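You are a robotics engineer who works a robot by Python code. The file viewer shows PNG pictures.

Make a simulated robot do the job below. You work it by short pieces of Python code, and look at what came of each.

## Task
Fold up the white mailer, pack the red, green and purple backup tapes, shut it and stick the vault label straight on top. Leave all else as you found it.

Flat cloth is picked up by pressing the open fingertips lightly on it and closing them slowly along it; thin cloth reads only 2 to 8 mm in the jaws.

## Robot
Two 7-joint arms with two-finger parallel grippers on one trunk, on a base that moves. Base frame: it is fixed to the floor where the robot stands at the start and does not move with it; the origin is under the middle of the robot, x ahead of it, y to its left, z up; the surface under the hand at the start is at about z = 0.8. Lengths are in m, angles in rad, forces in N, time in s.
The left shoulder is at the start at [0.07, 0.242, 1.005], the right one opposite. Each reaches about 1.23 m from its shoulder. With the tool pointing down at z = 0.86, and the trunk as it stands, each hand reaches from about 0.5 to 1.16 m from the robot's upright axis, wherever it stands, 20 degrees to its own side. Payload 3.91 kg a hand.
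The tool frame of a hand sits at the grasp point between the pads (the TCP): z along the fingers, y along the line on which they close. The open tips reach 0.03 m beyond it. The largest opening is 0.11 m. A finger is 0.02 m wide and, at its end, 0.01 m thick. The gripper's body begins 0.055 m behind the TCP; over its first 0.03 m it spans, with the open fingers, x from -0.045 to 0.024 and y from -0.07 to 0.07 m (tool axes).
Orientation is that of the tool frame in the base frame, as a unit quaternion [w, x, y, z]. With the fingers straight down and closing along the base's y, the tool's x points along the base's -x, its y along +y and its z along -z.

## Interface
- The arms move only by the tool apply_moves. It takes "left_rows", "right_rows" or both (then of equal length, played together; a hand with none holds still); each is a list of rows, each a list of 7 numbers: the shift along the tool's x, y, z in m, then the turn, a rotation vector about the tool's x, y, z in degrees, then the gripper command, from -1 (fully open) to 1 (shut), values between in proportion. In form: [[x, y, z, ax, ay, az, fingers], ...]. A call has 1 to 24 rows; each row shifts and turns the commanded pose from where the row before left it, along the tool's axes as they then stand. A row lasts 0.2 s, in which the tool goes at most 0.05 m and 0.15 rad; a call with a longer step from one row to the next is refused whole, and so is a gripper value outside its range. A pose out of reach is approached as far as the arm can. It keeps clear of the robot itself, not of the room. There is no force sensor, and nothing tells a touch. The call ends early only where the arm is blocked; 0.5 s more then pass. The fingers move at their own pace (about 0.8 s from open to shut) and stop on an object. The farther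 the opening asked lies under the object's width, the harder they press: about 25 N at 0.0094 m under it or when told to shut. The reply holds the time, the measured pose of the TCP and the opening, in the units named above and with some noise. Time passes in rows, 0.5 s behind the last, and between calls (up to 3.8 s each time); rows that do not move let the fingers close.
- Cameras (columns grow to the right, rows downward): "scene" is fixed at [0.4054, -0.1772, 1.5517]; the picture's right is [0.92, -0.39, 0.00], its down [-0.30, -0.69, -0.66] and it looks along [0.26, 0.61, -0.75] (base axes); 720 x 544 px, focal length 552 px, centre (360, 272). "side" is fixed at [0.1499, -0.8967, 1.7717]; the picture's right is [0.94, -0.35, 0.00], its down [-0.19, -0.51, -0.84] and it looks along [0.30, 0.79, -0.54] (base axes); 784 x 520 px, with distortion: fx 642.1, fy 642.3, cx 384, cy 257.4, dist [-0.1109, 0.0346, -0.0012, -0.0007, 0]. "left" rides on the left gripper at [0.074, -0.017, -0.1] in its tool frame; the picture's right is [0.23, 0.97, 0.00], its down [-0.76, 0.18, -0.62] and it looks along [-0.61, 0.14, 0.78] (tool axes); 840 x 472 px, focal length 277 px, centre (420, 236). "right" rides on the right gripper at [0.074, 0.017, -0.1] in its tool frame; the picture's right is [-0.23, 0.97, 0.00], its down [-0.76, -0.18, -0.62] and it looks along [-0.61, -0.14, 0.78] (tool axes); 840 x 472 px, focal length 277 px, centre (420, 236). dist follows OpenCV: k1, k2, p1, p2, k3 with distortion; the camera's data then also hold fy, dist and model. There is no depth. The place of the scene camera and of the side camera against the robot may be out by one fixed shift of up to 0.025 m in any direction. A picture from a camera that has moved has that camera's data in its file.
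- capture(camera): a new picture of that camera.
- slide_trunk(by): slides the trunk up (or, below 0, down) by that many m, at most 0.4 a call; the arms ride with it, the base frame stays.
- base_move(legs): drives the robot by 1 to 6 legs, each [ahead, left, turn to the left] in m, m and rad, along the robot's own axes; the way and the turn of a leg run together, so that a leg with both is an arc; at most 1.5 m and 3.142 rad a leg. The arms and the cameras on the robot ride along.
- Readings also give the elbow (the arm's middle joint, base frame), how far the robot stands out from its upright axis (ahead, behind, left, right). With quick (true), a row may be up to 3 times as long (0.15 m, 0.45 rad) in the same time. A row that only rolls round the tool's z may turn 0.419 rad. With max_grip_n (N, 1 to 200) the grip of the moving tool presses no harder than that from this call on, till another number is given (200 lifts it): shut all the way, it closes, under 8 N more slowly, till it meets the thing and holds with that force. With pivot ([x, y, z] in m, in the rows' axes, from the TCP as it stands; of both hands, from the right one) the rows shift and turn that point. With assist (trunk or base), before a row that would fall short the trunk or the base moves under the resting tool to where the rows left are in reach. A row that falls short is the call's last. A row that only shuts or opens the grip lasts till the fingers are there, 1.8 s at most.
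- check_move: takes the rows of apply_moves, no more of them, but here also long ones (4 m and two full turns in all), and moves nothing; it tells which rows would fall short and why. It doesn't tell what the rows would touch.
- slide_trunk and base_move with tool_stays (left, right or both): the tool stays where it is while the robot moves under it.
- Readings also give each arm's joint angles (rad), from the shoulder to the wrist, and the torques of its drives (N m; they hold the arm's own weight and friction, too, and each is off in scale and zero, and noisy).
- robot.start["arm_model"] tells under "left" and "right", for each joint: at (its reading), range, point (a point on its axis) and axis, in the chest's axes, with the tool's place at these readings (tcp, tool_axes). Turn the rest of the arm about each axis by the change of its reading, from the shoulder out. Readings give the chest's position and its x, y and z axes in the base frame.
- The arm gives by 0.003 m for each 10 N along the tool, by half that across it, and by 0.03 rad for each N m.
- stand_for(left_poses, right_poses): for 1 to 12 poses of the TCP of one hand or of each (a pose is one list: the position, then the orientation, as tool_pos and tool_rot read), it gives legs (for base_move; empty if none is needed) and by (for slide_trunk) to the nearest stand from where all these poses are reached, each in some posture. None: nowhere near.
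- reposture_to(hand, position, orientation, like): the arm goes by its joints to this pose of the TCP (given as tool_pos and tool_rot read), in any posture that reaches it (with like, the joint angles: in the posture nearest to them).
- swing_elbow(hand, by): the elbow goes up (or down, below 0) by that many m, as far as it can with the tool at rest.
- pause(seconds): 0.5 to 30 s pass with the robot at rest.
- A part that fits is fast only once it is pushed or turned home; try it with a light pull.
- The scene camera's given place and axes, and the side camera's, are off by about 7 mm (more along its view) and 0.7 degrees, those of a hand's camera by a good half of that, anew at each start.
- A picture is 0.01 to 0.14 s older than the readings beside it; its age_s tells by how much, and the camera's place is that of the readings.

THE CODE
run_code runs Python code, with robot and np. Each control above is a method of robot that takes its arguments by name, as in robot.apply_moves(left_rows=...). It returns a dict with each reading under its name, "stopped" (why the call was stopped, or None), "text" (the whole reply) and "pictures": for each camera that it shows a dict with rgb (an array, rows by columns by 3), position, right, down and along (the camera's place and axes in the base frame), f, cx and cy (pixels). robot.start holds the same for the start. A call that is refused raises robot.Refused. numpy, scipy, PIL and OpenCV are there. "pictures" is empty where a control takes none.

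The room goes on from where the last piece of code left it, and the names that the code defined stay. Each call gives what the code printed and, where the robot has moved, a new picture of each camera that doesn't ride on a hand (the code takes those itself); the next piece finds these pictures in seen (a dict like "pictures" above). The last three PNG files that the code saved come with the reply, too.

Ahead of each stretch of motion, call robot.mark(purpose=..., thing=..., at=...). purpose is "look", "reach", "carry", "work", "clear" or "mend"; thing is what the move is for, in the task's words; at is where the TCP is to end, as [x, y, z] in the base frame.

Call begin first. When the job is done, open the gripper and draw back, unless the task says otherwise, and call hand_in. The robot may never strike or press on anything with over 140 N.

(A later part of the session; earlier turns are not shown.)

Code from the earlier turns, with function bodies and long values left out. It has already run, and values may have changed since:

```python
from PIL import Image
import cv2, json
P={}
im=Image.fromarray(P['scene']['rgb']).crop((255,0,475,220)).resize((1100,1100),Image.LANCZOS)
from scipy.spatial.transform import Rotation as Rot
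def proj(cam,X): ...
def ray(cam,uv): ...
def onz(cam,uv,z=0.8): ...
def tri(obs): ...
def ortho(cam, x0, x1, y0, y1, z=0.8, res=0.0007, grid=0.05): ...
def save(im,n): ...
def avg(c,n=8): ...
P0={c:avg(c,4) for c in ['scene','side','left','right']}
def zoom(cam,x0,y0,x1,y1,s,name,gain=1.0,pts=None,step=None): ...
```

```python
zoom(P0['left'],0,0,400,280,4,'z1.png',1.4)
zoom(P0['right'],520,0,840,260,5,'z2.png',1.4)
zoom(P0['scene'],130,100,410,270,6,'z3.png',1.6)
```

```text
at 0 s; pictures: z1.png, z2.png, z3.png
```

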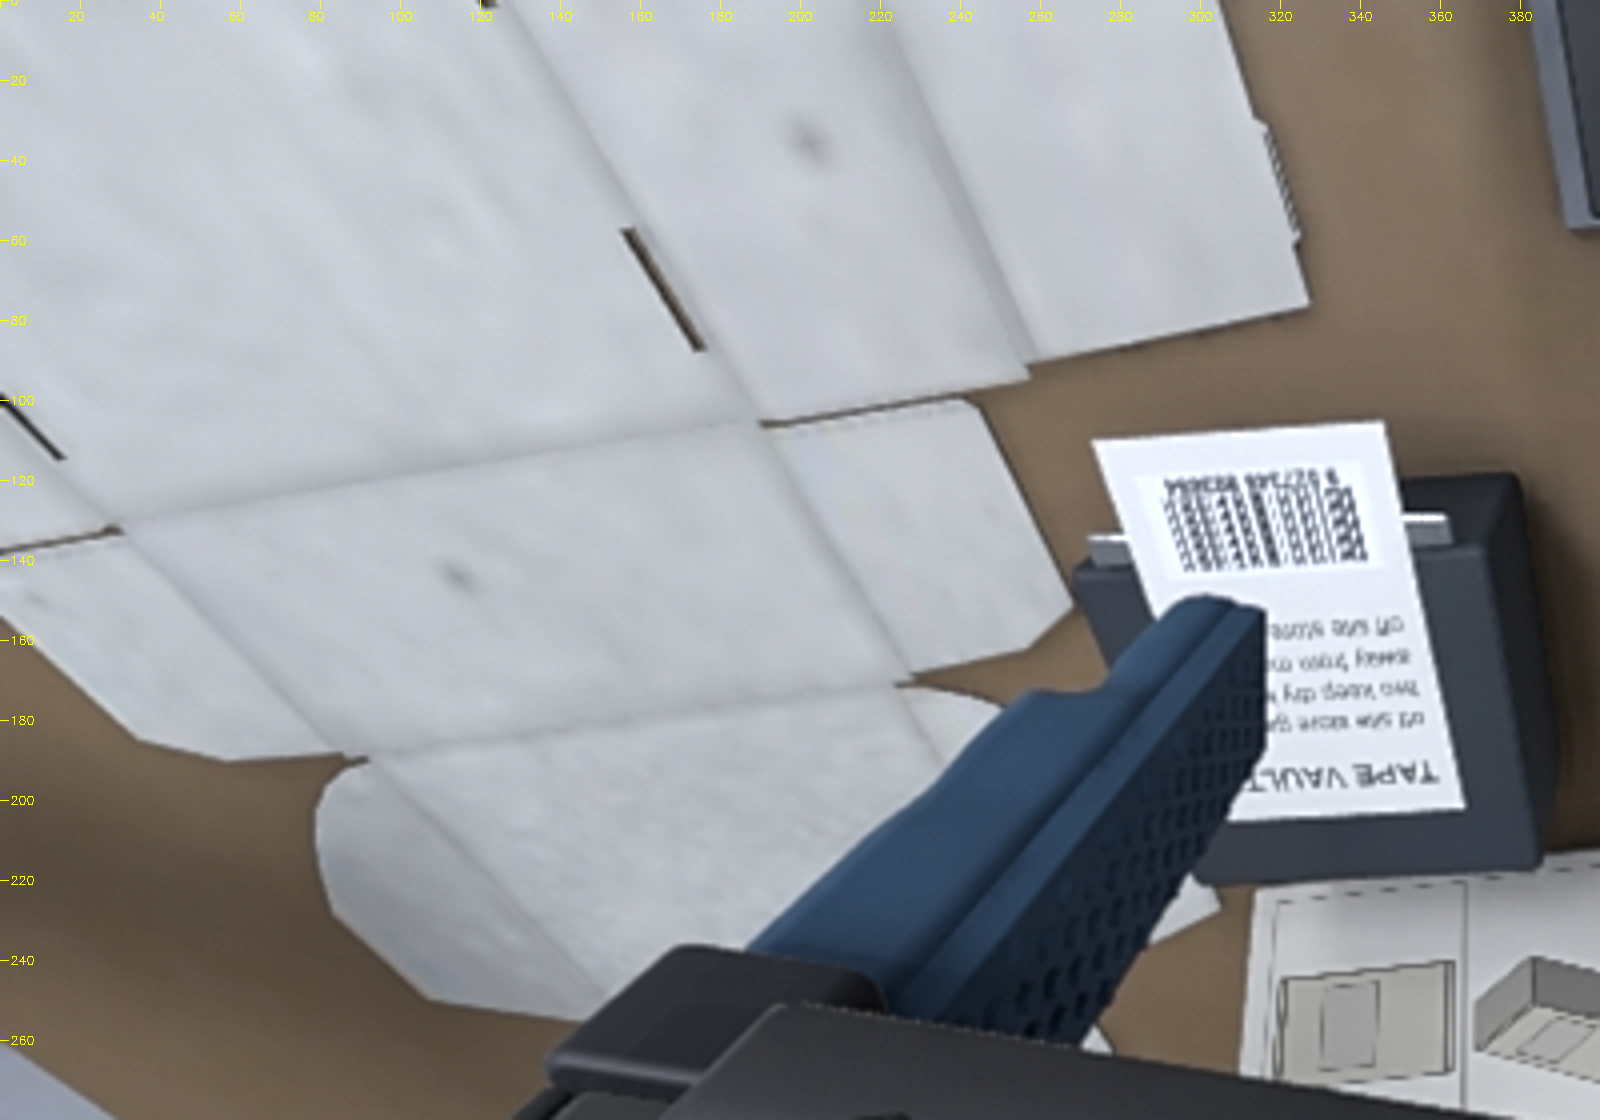

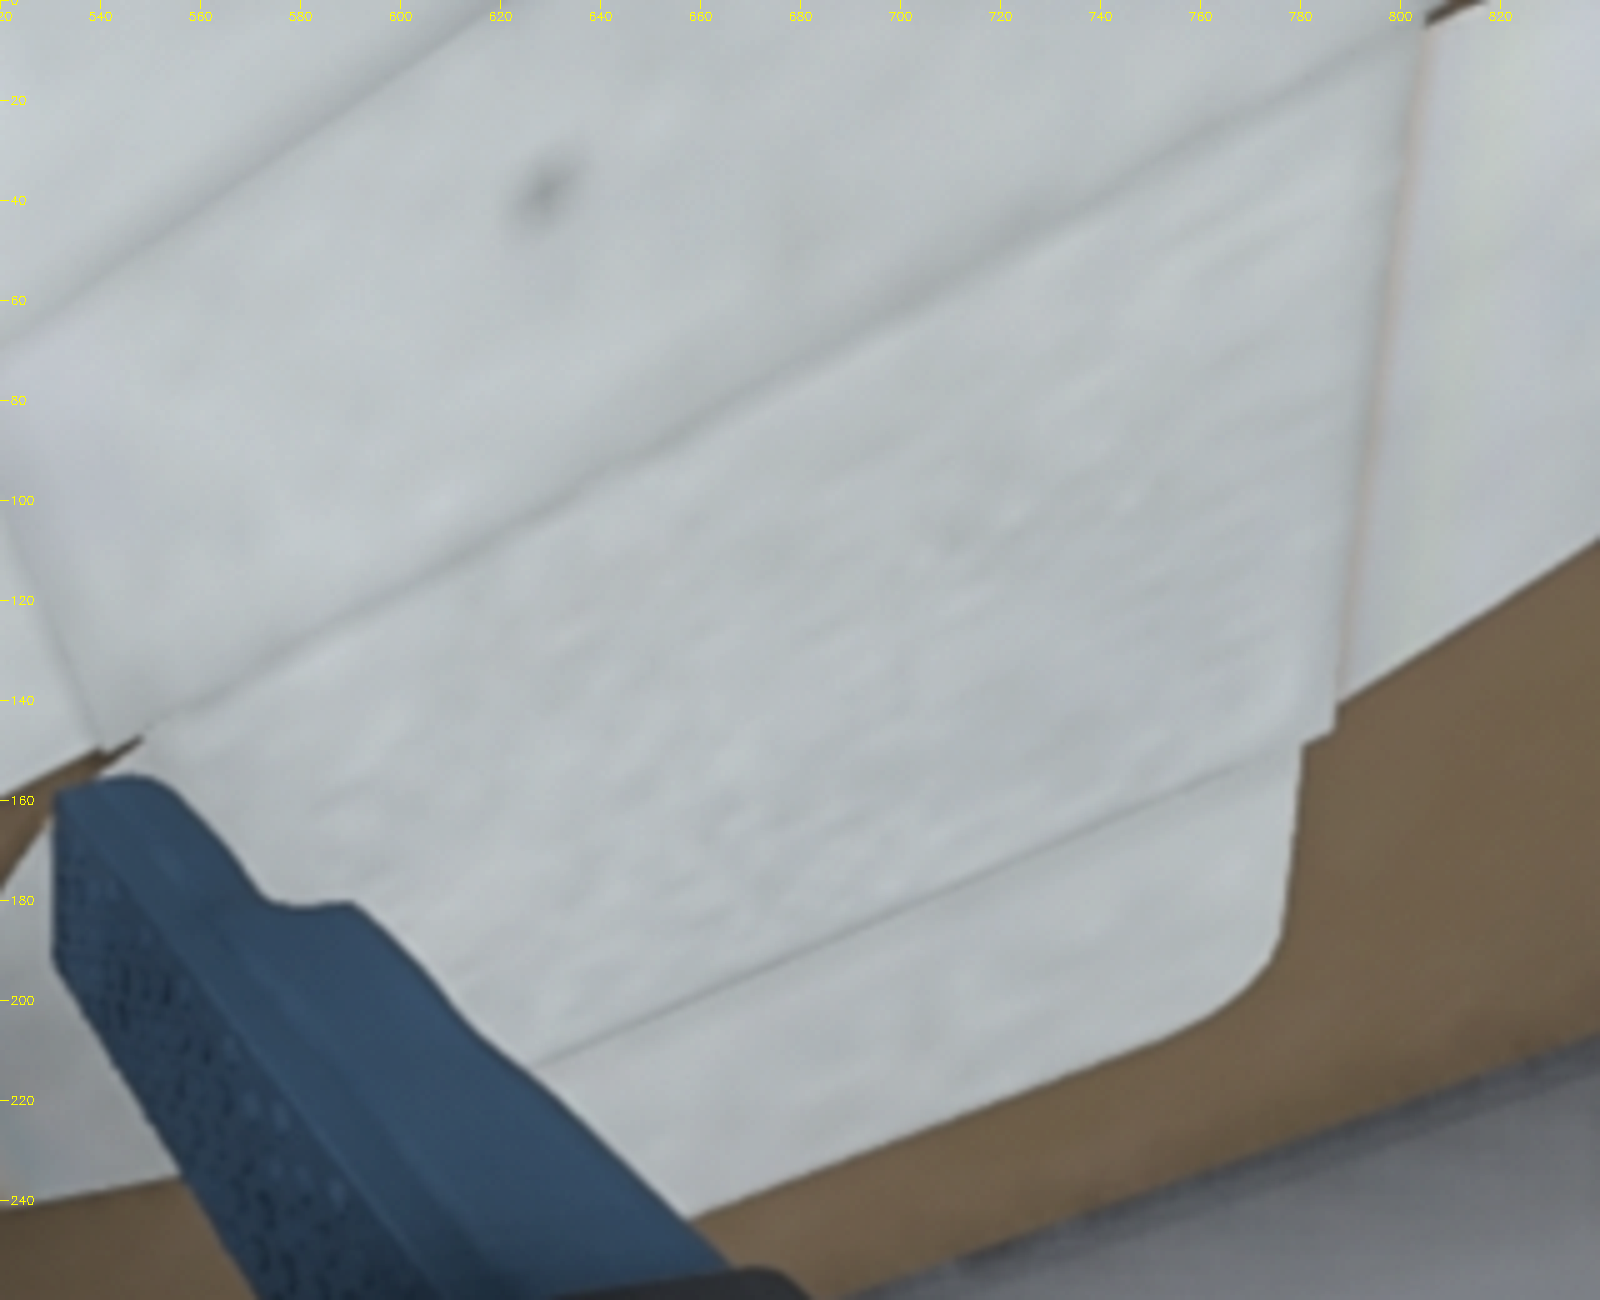

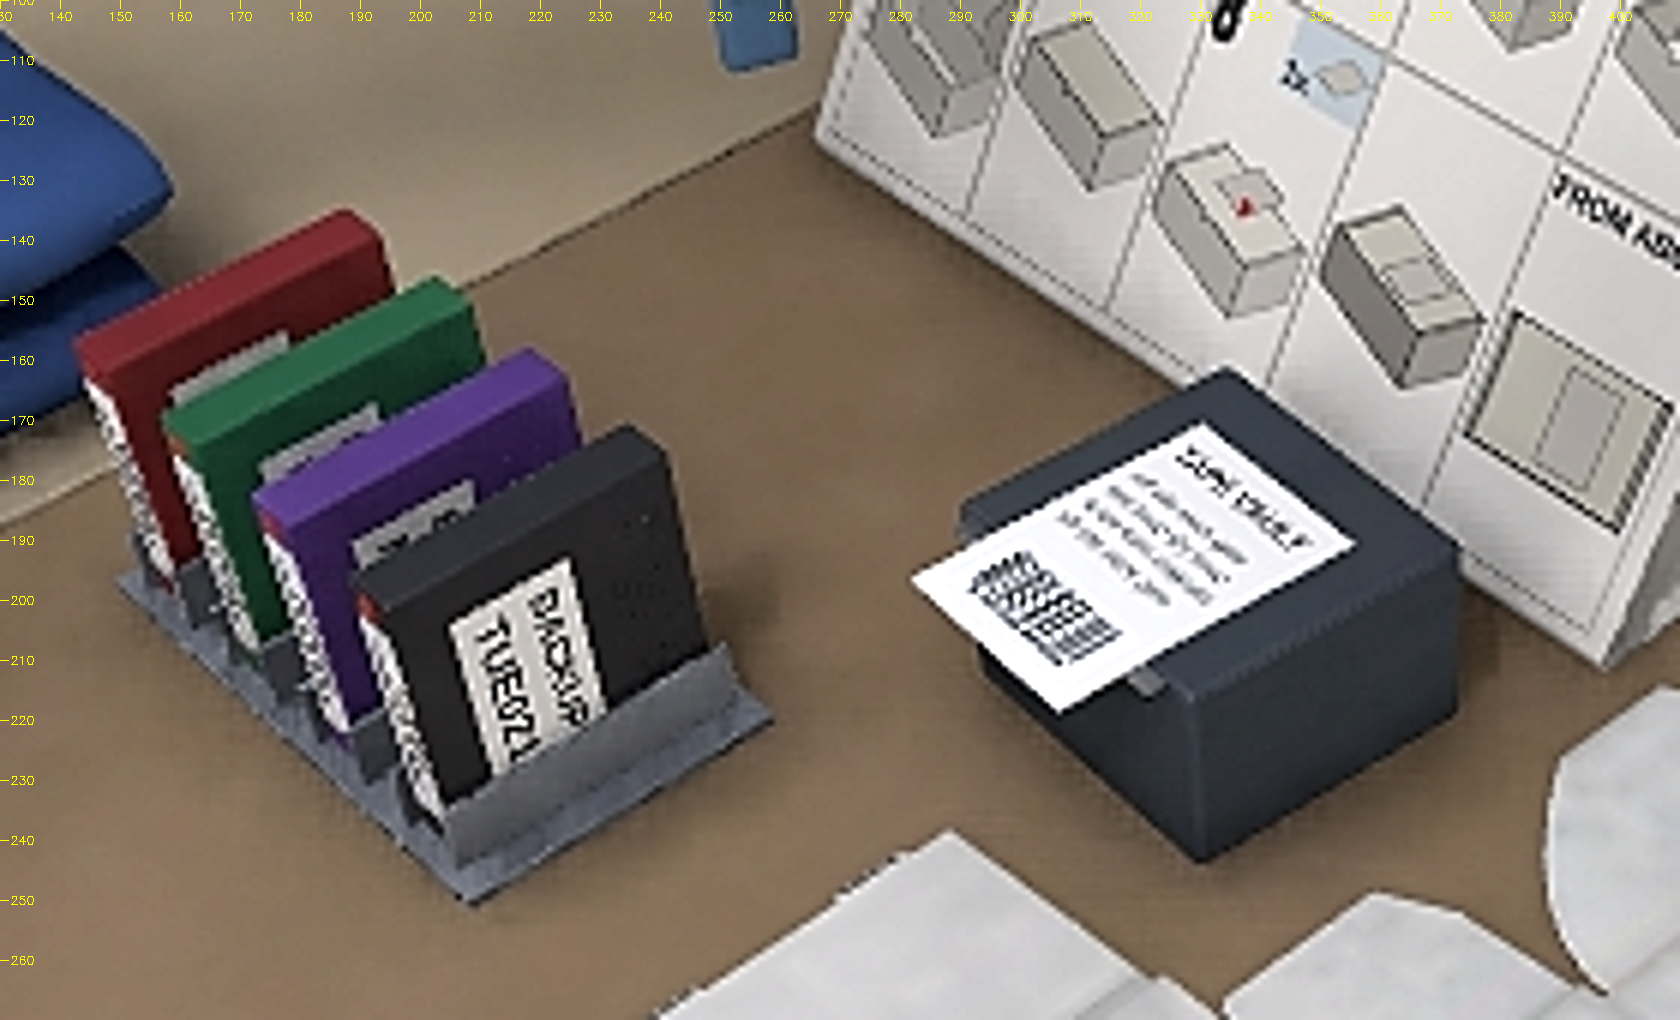

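```python
from scipy.optimize import least_squares
def Z(x0,y0,s,d): return {k:(x0+v[0]/s,y0+v[1]/s) for k,v in d.items()}
O={}
O['scene']=Z(210,190,4,dict(LIb=(314,193),LIf=(68,353),LOf=(185,482),LOb=(458,291),FL=(323,611),BL=(598,400),BR=(1026,741),FR=(749,1010),sLF=(399,563),sLB=(541,453),sRB=(953,793),sRF=(811,932),spL=(393,402),spB=(877,540),ROb=(1220,896),ROf=(950,1197),RIb=(1431,1085),RIf=(1190,1391),eBR=(1281,743),eBR2=(1247,683),eBL=(597,235),eBL2=(657,248),eFL=(78,610),eFR=(765,1300),hL=(751,302),hR=(1145,593),dL=(788,97),lidL=(958,144),disp=(482,215)))
O['scene'].update(Z(130,100,6,dict(labNL=(911,579),labNR=(1060,713),labFR=(1357,543),labFL=(1203,423),rackFR=(470,906),rackBR=(775,718),rackFL=(116,583),card=(1605,669))))
O['side']=Z(230,180,5,dict(LIb=(526,369),LIf=(317,466),LOf=(413,549),LOb=(643,435),FL=(524,632),BL=(758,508),BR=(1091,725),FR=(852,871),sLF=(587,603),sLB=(707,540),sRB=(1028,753),sRF=(905,828),spL=(587,505),spB=(984,601),ROb=(1236,819),ROf=(1000,976),RIf=(1169,1081),eBR=(1298,731),eBR2=(1277,693),eBL=(768,403),eFL=(324,623),eFR=(850,1026),dL=(938,318),lidL=(1081,352),labNL=(514,225),labNR=(593,283),labFR=(761,213),labFL=(680,162),disp=(668,388),rackFR=(252,396),rackBR=(428,317),rackFL=(52,248),card=(905,309)))
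O['right']=Z(250,0,5,dict(RIf=(61,285),RIb=(566,861),ROb=(906,664),BR=(1299,394),sRB=(1238,180),eBR=(1135,857),eBR2=(1258,845),hR=(1492,739),dR=(1350,1209),dR2=(1279,1092)))
O['right'].update(Z(520,0,5,dict(spB=(546,192),hL=(1426,20),lidL=(1335,731))))
O['left']=Z(0,0,4,dict(LIb=(1310,304),LOb=(1031,379),BL=(761,424),BR=(120,530),sLB=(664,289),spL=(808,143),spB=(457,576),eBL=(1073,604),eBL2=(1028,649),hL=(895,684),hR=(368,760),eBR=(138,740),eBR2=(228,761),dR=(428,998),dR2=(333,912),dL=(1222,910),labNR=(1091,440),labNL=(1384,421),labFL=(1466,807)))
names=sorted({k for o in O.values() for k in o if sum(k in oo for oo in O.values())>=2})
cams=['scene','side','left','right']
def adj(cam,p):
    c=dict(cam); R=Rot.from_rotvec(p[3:6]).as_matrix()
    c['position']=cam['position']+p[:3]
    for k in ['right','down','along']: c[k]=R@cam[k]
    return c
X0=np.array([tri([(P0[c],O[c][n]) for c in cams if n in O[c]])[0] for n in names])
floor=['FL','BL','BR','FR','sLF','sLB','sRB','sRF']
def res(v):
    r=[];cp=v[:24].reshape(4,6);sh=v[24:27];zt=v[27];X=v[28:].reshape(-1,3)
    for i,c in enumerate(cams):
        cc=adj(P0[c],cp[i])
        for j,n in enumerate(names):
            if n in O[c]: r+=list((proj(cc,X[j])-O[c][n])/0.4)
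        if i<2: r+=list((cp[i,:3]-sh)/0.005)+list(cp[i,3:]/0.008)
        else: r+=list(cp[i,:3]/0.0025)+list(cp[i,3:]/0.005)
    r+=list(sh/0.015)
    r+=[(X[names.index(n),2]-zt)/0.0005 for n in floor]
    return np.array(r)
s=least_squares(res,np.r_[np.zeros(27),0.8,X0.ravel()],loss='soft_l1',x_scale=0.01)
v=s.x;cp=v[:24].reshape(4,6);X=dict(zip(names,v[28:].reshape(-1,3)))
np.set_printoptions(precision=4,suppress=True,linewidth=150)
print(cp,v[24:28],np.sqrt(np.mean(s.fun**2)))
C0=np.mean([X[n] for n in ['FL','BL','BR','FR']],0)
ur=(X['FR']+X['BR']-X['FL']-X['BL']+X['RIf']+X['RIb']-X['LIf']-X['LIb']);ur[2]=0;ur/=np.linalg.norm(ur)
vb=np.cross([0,0,1],ur)
print(C0,ur,vb,np.degrees(np.arctan2(vb[1],vb[0])))
for n in names: print(n,X[n],np.round([(X[n]-C0)@ur*1000,(X[n]-C0)@vb*1000,(X[n][2]-v[27])*1000],1))
```

```text
[[-0.0025 -0.0191  0.0065 -0.0032  0.0016  0.002 ]
 [ 0.0012 -0.0187  0.0007 -0.004  -0.007  -0.0021]
 [ 0.0008  0.0003  0.     -0.0047 -0.0012  0.0011]
 [-0.0007  0.0001 -0.0001 -0.0008  0.001  -0.0009]] [-0.0006 -0.0182  0.0033  0.8037] 0.33357063528366043
[0.6129 0.2291 0.8036] [ 0.3633 -0.9317  0.    ] [ 0.9317  0.3633 -0.    ] 21.30517623137266
BL [0.6429 0.3689 0.8038] [-119.4   78.8    0.1]
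BR [0.7291 0.1468 0.8035] [118.9  78.4  -0.2]
FL [0.4968 0.311  0.8037] [-118.5  -78.4   -0. ]
FR [0.5827 0.0897 0.8037] [118.9 -78.8  -0.1]
LIb [0.5685 0.5393 0.8042] [-305.1   71.4    0.5]
LIf [0.4355 0.4865 0.8045] [-304.2  -71.7    0.8]
LOb [0.6095 0.4546 0.8032] [-211.3   78.7   -0.5]
LOf [0.4635 0.3964 0.8041] [-210.2  -78.4    0.4]
RIb [ 0.7898 -0.0283  0.8035] [304.1  71.3  -0.2]
RIf [ 0.6573 -0.08    0.8032] [304.1 -70.9  -0.5]
ROb [0.7628 0.0612 0.8027] [210.9  78.6  -1. ]
ROf [0.6168 0.0038 0.8031] [211.3 -78.2  -0.6]
card [0.7911 0.5224 0.8066] [-208.5  272.6    2.9]
dL [0.806  0.5087 0.806 ] [-190.3  281.5    2.3]
dR [0.9424 0.1542 0.8056] [189.6 279.8   1.8]
dR2 [0.8968 0.1361 0.8048] [189.8 230.7   1.1]
disp [0.6367 0.4933 0.8049] [-237.5  118.2    1.2]
eBL [0.6819 0.4603 0.8045] [-190.3  148.3    0.8]
eBL2 [0.7039 0.4421 0.8036] [-165.4  162.2   -0.1]
eBR [0.8194 0.1055 0.8049] [190.2 147.5   1.2]
eBR2 [0.8226 0.134  0.8051] [164.9 160.8   1.4]
eFL [0.4051 0.3505 0.8042] [-188.6 -149.5    0.5]
eFR [ 0.5447 -0.0015  0.8029] [ 190.1 -147.3   -0.9]
hL [0.7289 0.3931 0.8048] [-110.6  167.7    1.1]
hR [0.8091 0.187  0.8045] [110.5 167.5   0.7]
labFL [0.6854 0.6103 0.878 ] [-328.8  206.1   74.3]
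labFR [0.7066 0.5334 0.8809] [-249.5  197.9   77.2]
labNL [0.5757 0.577  0.8762] [-337.6   91.8   72.4]
labNR [0.5979 0.5027 0.8758] [-260.4   85.5   72.1]
lidL [0.8659 0.4448 0.8076] [-109.   314.1    3.9]
rackBR [0.5308 0.6065 0.808 ] [-381.4   60.7    4.3]
rackFL [0.3432 0.761  0.8063] [-593.5  -58.     2.6]
rackFR [0.4198 0.5687 0.802 ] [-386.5  -56.5   -1.7]
sLB [0.6085 0.3513 0.8039] [-115.4   40.3    0.2]
sLF [0.5333 0.3214 0.8037] [-114.9  -40.6    0. ]
sRB [0.6918 0.1372 0.8038] [114.2  40.1   0.1]
sRF [0.6164 0.1078 0.8037] [114.3 -40.8   0. ]
spB [0.7204 0.2529 0.8047] [ 16.9 108.8   1. ]
spL [0.56   0.4026 0.8046] [-180.8   13.8    0.9]
at 0 s; pictures: none, as the robot has not moved
```

```python
CP={c:cp[i].copy() for i,c in enumerate(cams)}
CAL={c:adj(P0[c],CP[c]) for c in cams}
# table frame T: u right, v back, z above table (mm)
T0=np.array([C0[0],C0[1],0.800]); TR=np.stack([ur,vb,[0,0,1]],1)
def W(p): return T0+np.asarray(p,float)@TR.T/1000
def B(X): return (np.asarray(X,float)-T0)@TR*1000
def q2R(q): return Rot.from_quat([q[1],q[2],q[3],q[0]]).as_matrix()
def R2q(R): q=Rot.from_matrix(R).as_quat(); return [q[3],q[0],q[1],q[2]]
def orthoB(cam,u0,u1,v0,v1,z=3,res=0.7,grid=50,gain=1.3):
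    us=np.arange(u0,u1,res); vs=np.arange(v1,v0,-res)
    V,U=np.meshgrid(vs,us,indexing='ij')
    uv=proj(cam,W(np.stack([U,V,np.full_like(U,z)],-1))).astype(np.float32)
    im=cv2.remap(cam['rgb'],uv[...,0]-0.5,uv[...,1]-0.5,cv2.INTER_CUBIC)
    im=np.clip(im*gain,0,255).astype(np.uint8)
    if grid:
        for y in np.arange(np.ceil(v0/grid)*grid,v1,grid):
            r=int(round((v1-y)/res)); cv2.putText(im,f'{y:.0f}',(2,r+4),0,0.4,(255,255,0),1)
            for x in np.arange(np.ceil(u0/grid)*grid,u1,grid):
                c=int(round((x-u0)/res)); cv2.circle(im,(c,r),1,(255,0,0),-1)
        for x in np.arange(np.ceil(u0/grid)*grid,u1,grid):
            c=int(round((x-u0)/res)); cv2.putText(im,f'{x:.0f}',(c-12,14),0,0.4,(255,255,0),1)
    return im
save(orthoB(CAL['scene'],-700,500,-280,520,res=0.75),'o1.png')
save(orthoB(CAL['right'],-300,520,-100,520,res=0.6),'o2.png')
a=zoom(P0['right'],230,140,350,330,5,None,2.2);b=zoom(P0['right'],520,140,700,330,5,None,2.2)
save(np.hstack([a,b]),'z3.png')
sc=lambda x,y:(CAL['scene'],(130+x/6,100+y/6)); sd=lambda x,y:(CAL['side'],(230+x/5,180+y/5))
for n,a,b in [('red FL',(72,338),(59,90)),('red BL',(347,207),(208,41)),('red BR',(383,228),(227,53)),('green FL',(163,413),(108,124)),('green BL',(436,275),(258,73)),('green BR',(472,300),(278,86)),('pur FL',(252,495),(158,159)),('pur BL',(530,347),(311,103)),('pur BR',(568,372),(330,117)),('blk FL',(355,578),(210,198)),('blk BL',(630,424),(364,137)),('blk BR',(667,450),(384,151)),('disp top BL',(1227,365),(693,138))]:
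    Xx,e=tri([sc(*a),sd(*b)]); print(n,B(Xx).round(1),e)
for p in [(640,320),(540,381),(600,345),(585,300)]: print(p,B(onz(CAL['side'],p)))
```

```text
red FL [-573.   -50.8  116.8] [array([-0.5, -0.3]), array([0.3, 0.2])]
red BL [-575.2   51.5  113.5] [array([-0. ,  0.1]), array([ 0., -0.])]
red BR [-564.4   57.   107.9] [array([0.1, 0.1]), array([-0., -0.])]
green FL [-524.9  -48.5  113.3] [array([-0.6, -0.3]), array([0.3, 0.2])]
green BL [-526.8   53.3  110.6] [array([0.1, 0.1]), array([-0.1, -0.1])]
green BR [-511.6   56.2  107.2] [array([0.3, 0.2]), array([-0.2, -0.1])]
pur FL [-470.5  -50.4  114.1] [array([-0.5, -0.2]), array([0.3, 0.2])]
pur BL [-469.7   50.8  114.4] [array([0.1, 0.1]), array([-0.1, -0.1])]
pur BR [-459.2   56.2  107.6] [array([0.1, 0.1]), array([-0., -0.])]
blk FL [-426.6  -45.6  106. ] [array([-0.8, -0.3]), array([0.5, 0.3])]
blk BL [-419.4   51.7  112.3] [array([-0.1,  0. ]), array([ 0.1, -0. ])]
blk BR [-406.5   55.5  107.4] [array([0. , 0.1]), array([-0., -0.])]
disp top BL [-349.5  234.8   74.3] [array([-0.1,  0.1]), array([ 0.1, -0. ])]
(640, 320) [423.8485 449.1638   0.    ]
(540, 381) [383.0803  88.8431   0.    ]
(600, 345) [406.9852 291.7024   0.    ]
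(585, 300) [283.4791 417.2261   0.    ]
at 0 s; pictures: o1.png, o2.png, z3.png
```

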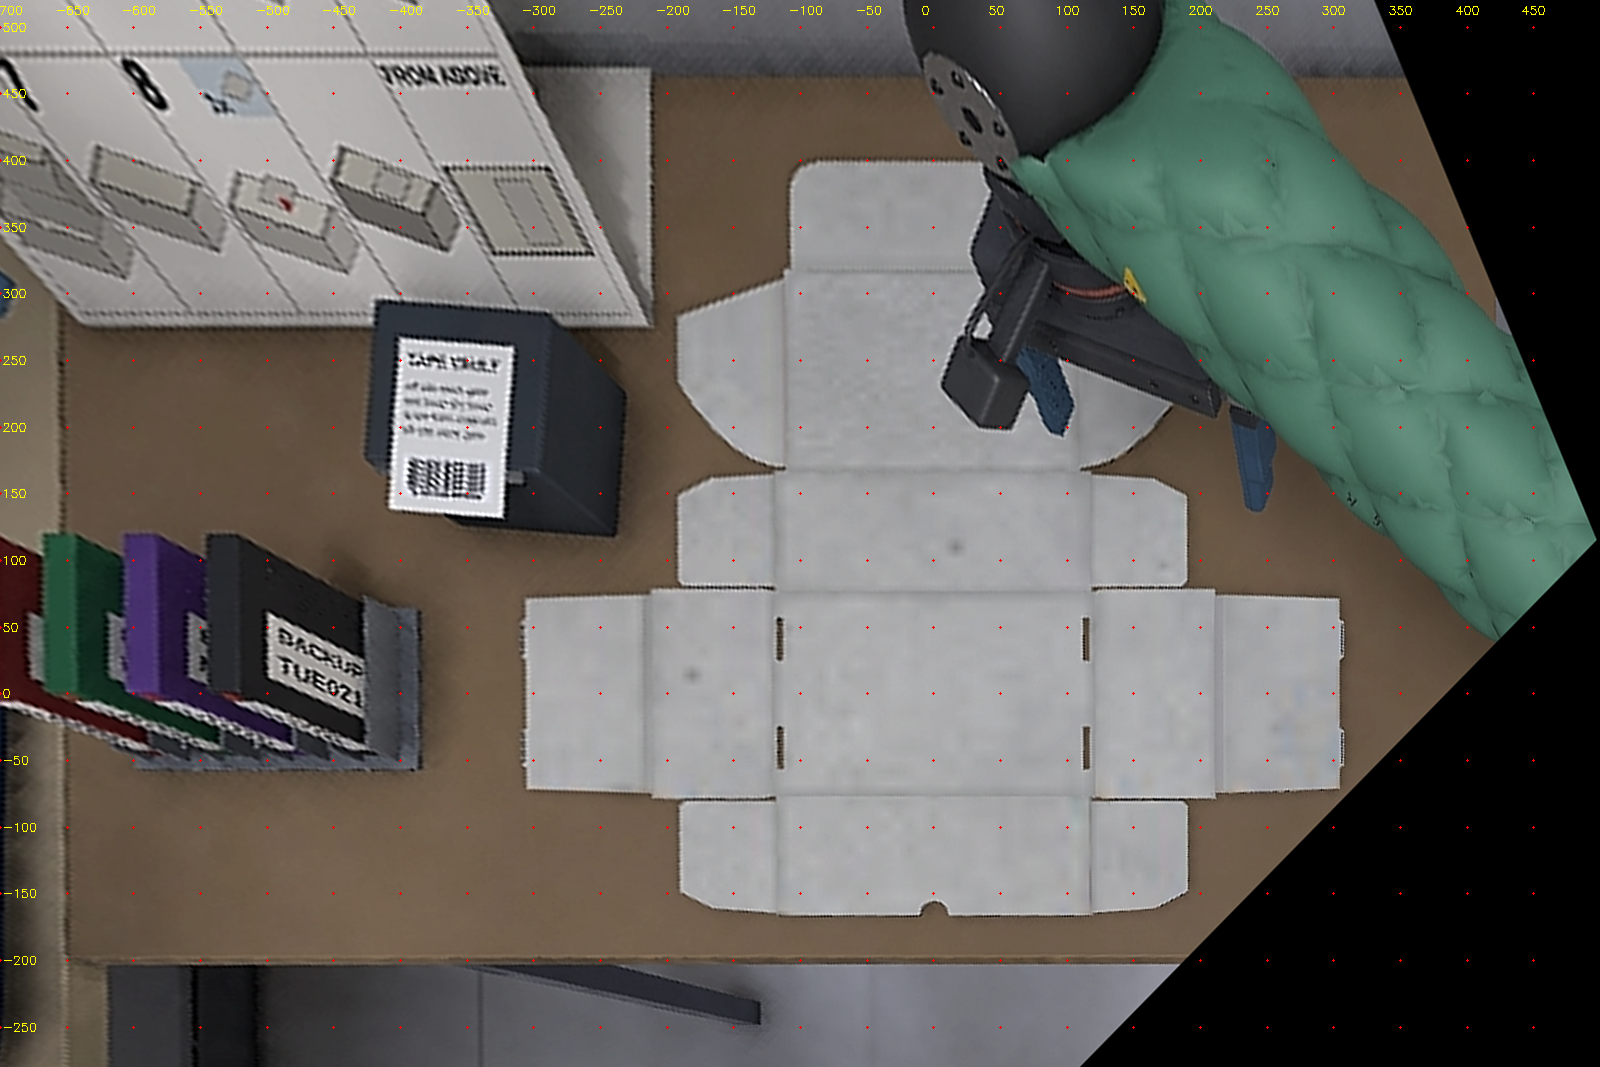

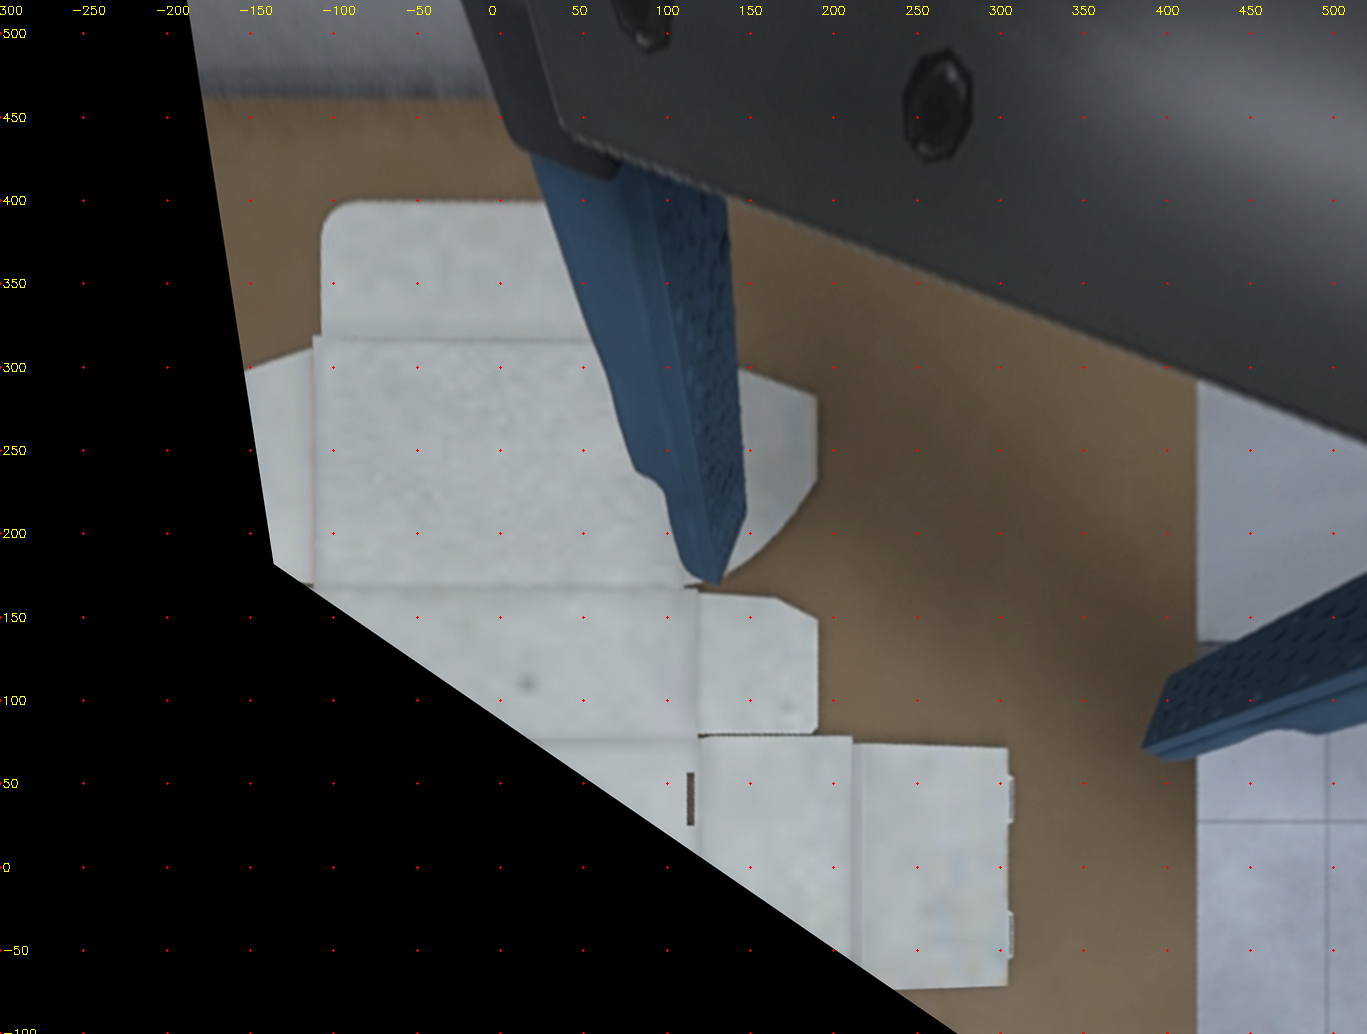

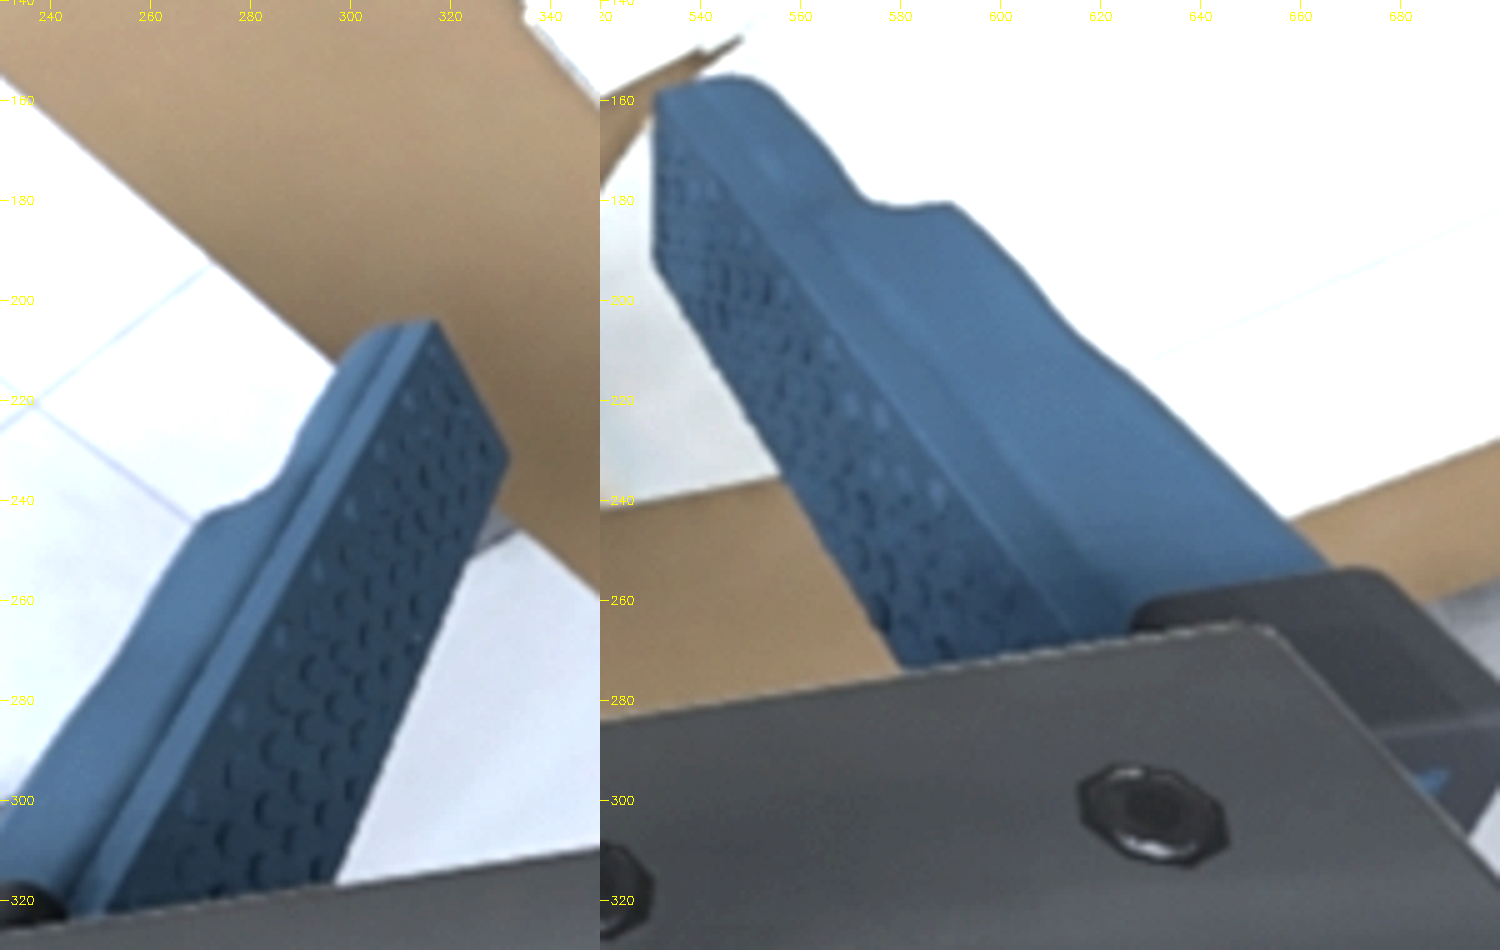

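```python
S=robot.start
def toolpose(rd,h): return np.array(rd[h+'_tool_pos']),q2R(rd[h+'_tool_rot'])
# finger profile
def toolplane(cam,p,R,xx,res=0.15):
    ys=np.arange(-90,90,res); zs=np.arange(-70,40,res)
    Zz,Y=np.meshgrid(zs,ys,indexing='ij')
    Xw=p+np.stack([np.full_like(Y,xx),Y,Zz],-1)@R.T/1000
    uv=proj(cam,Xw).astype(np.float32)
    im=cv2.remap(cam['rgb'],uv[...,0]-0.5,uv[...,1]-0.5,cv2.INTER_CUBIC)
    im=np.clip(im*1.8,0,255).astype(np.uint8)
    for y in range(-80,90,5):
        for z in range(-60,40,5):
            cv2.circle(im,(int((y+90)/res),int((z+70)/res)),1,(255,0,0),-1)
        if y%10==0: cv2.putText(im,str(y),(int((y+90)/res)-10,12),0,0.4,(255,255,0),1)
    for z in range(-60,40,10): cv2.putText(im,str(z),(0,int((z+70)/res)+4),0,0.4,(255,255,0),1)
    return im
p,R=toolpose(S,'right'); save(toolplane(P0['right'],p,R,10),'z1.png')
# gripper model as boxes (tool frame mm)
def gboxes(h,w):
    s=1 if h=='right' else -1
    L=[]
    for sg in (1,-1):
        a,b=sorted([sg*w/2,sg*(w/2+10)]); L.append((-10,10,a,b,10,30))
        a,b=sorted([sg*w/2,sg*(w/2+16)]); L.append((-10,10,a,b,-55,10))
    L.append((-45,24,-70,70,-85,-55))
    L.append((-42,42,-45,45,-140,-85))
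    L.append((62,100,s*17-22,s*17+22,-128,-90))
    return L
def drawbox(im,cam,p,R,b,x0,y0,s,col=(255,0,0)):
    c=np.array([[b[i],b[2+j],b[4+k]] for i in (0,1) for j in (0,1) for k in (0,1)])/1000
    uv=(proj(cam,p+c@R.T)-[x0,y0])*s
    for i in range(8):
        for j in (1,2,4):
            if i<i^j: cv2.line(im,tuple(uv[i].astype(int)),tuple(uv[i^j].astype(int)),col,1)
a=zoom(P0['scene'],450,170,670,420,4,None,2.0)
for b in gboxes('right',110): drawbox(a,CAL['scene'],p,R,b,450,170,4)
save(a,'z2.png')
a=zoom(P0['side'],420,160,540,310,6,None,2.0)
for b in gboxes('right',110): drawbox(a,CAL['side'],p,R,b,420,160,6)
a2=zoom(P0['side'],260,40,360,190,6,None,2.0)
p,R=toolpose(S,'left')
for b in gboxes('left',110): drawbox(a2,CAL['side'],p,R,b,260,40,6)
save(np.hstack([a,a2]),'z3.png')
```

```text
at 0 s; pictures: z1.png, z2.png, z3.png
```

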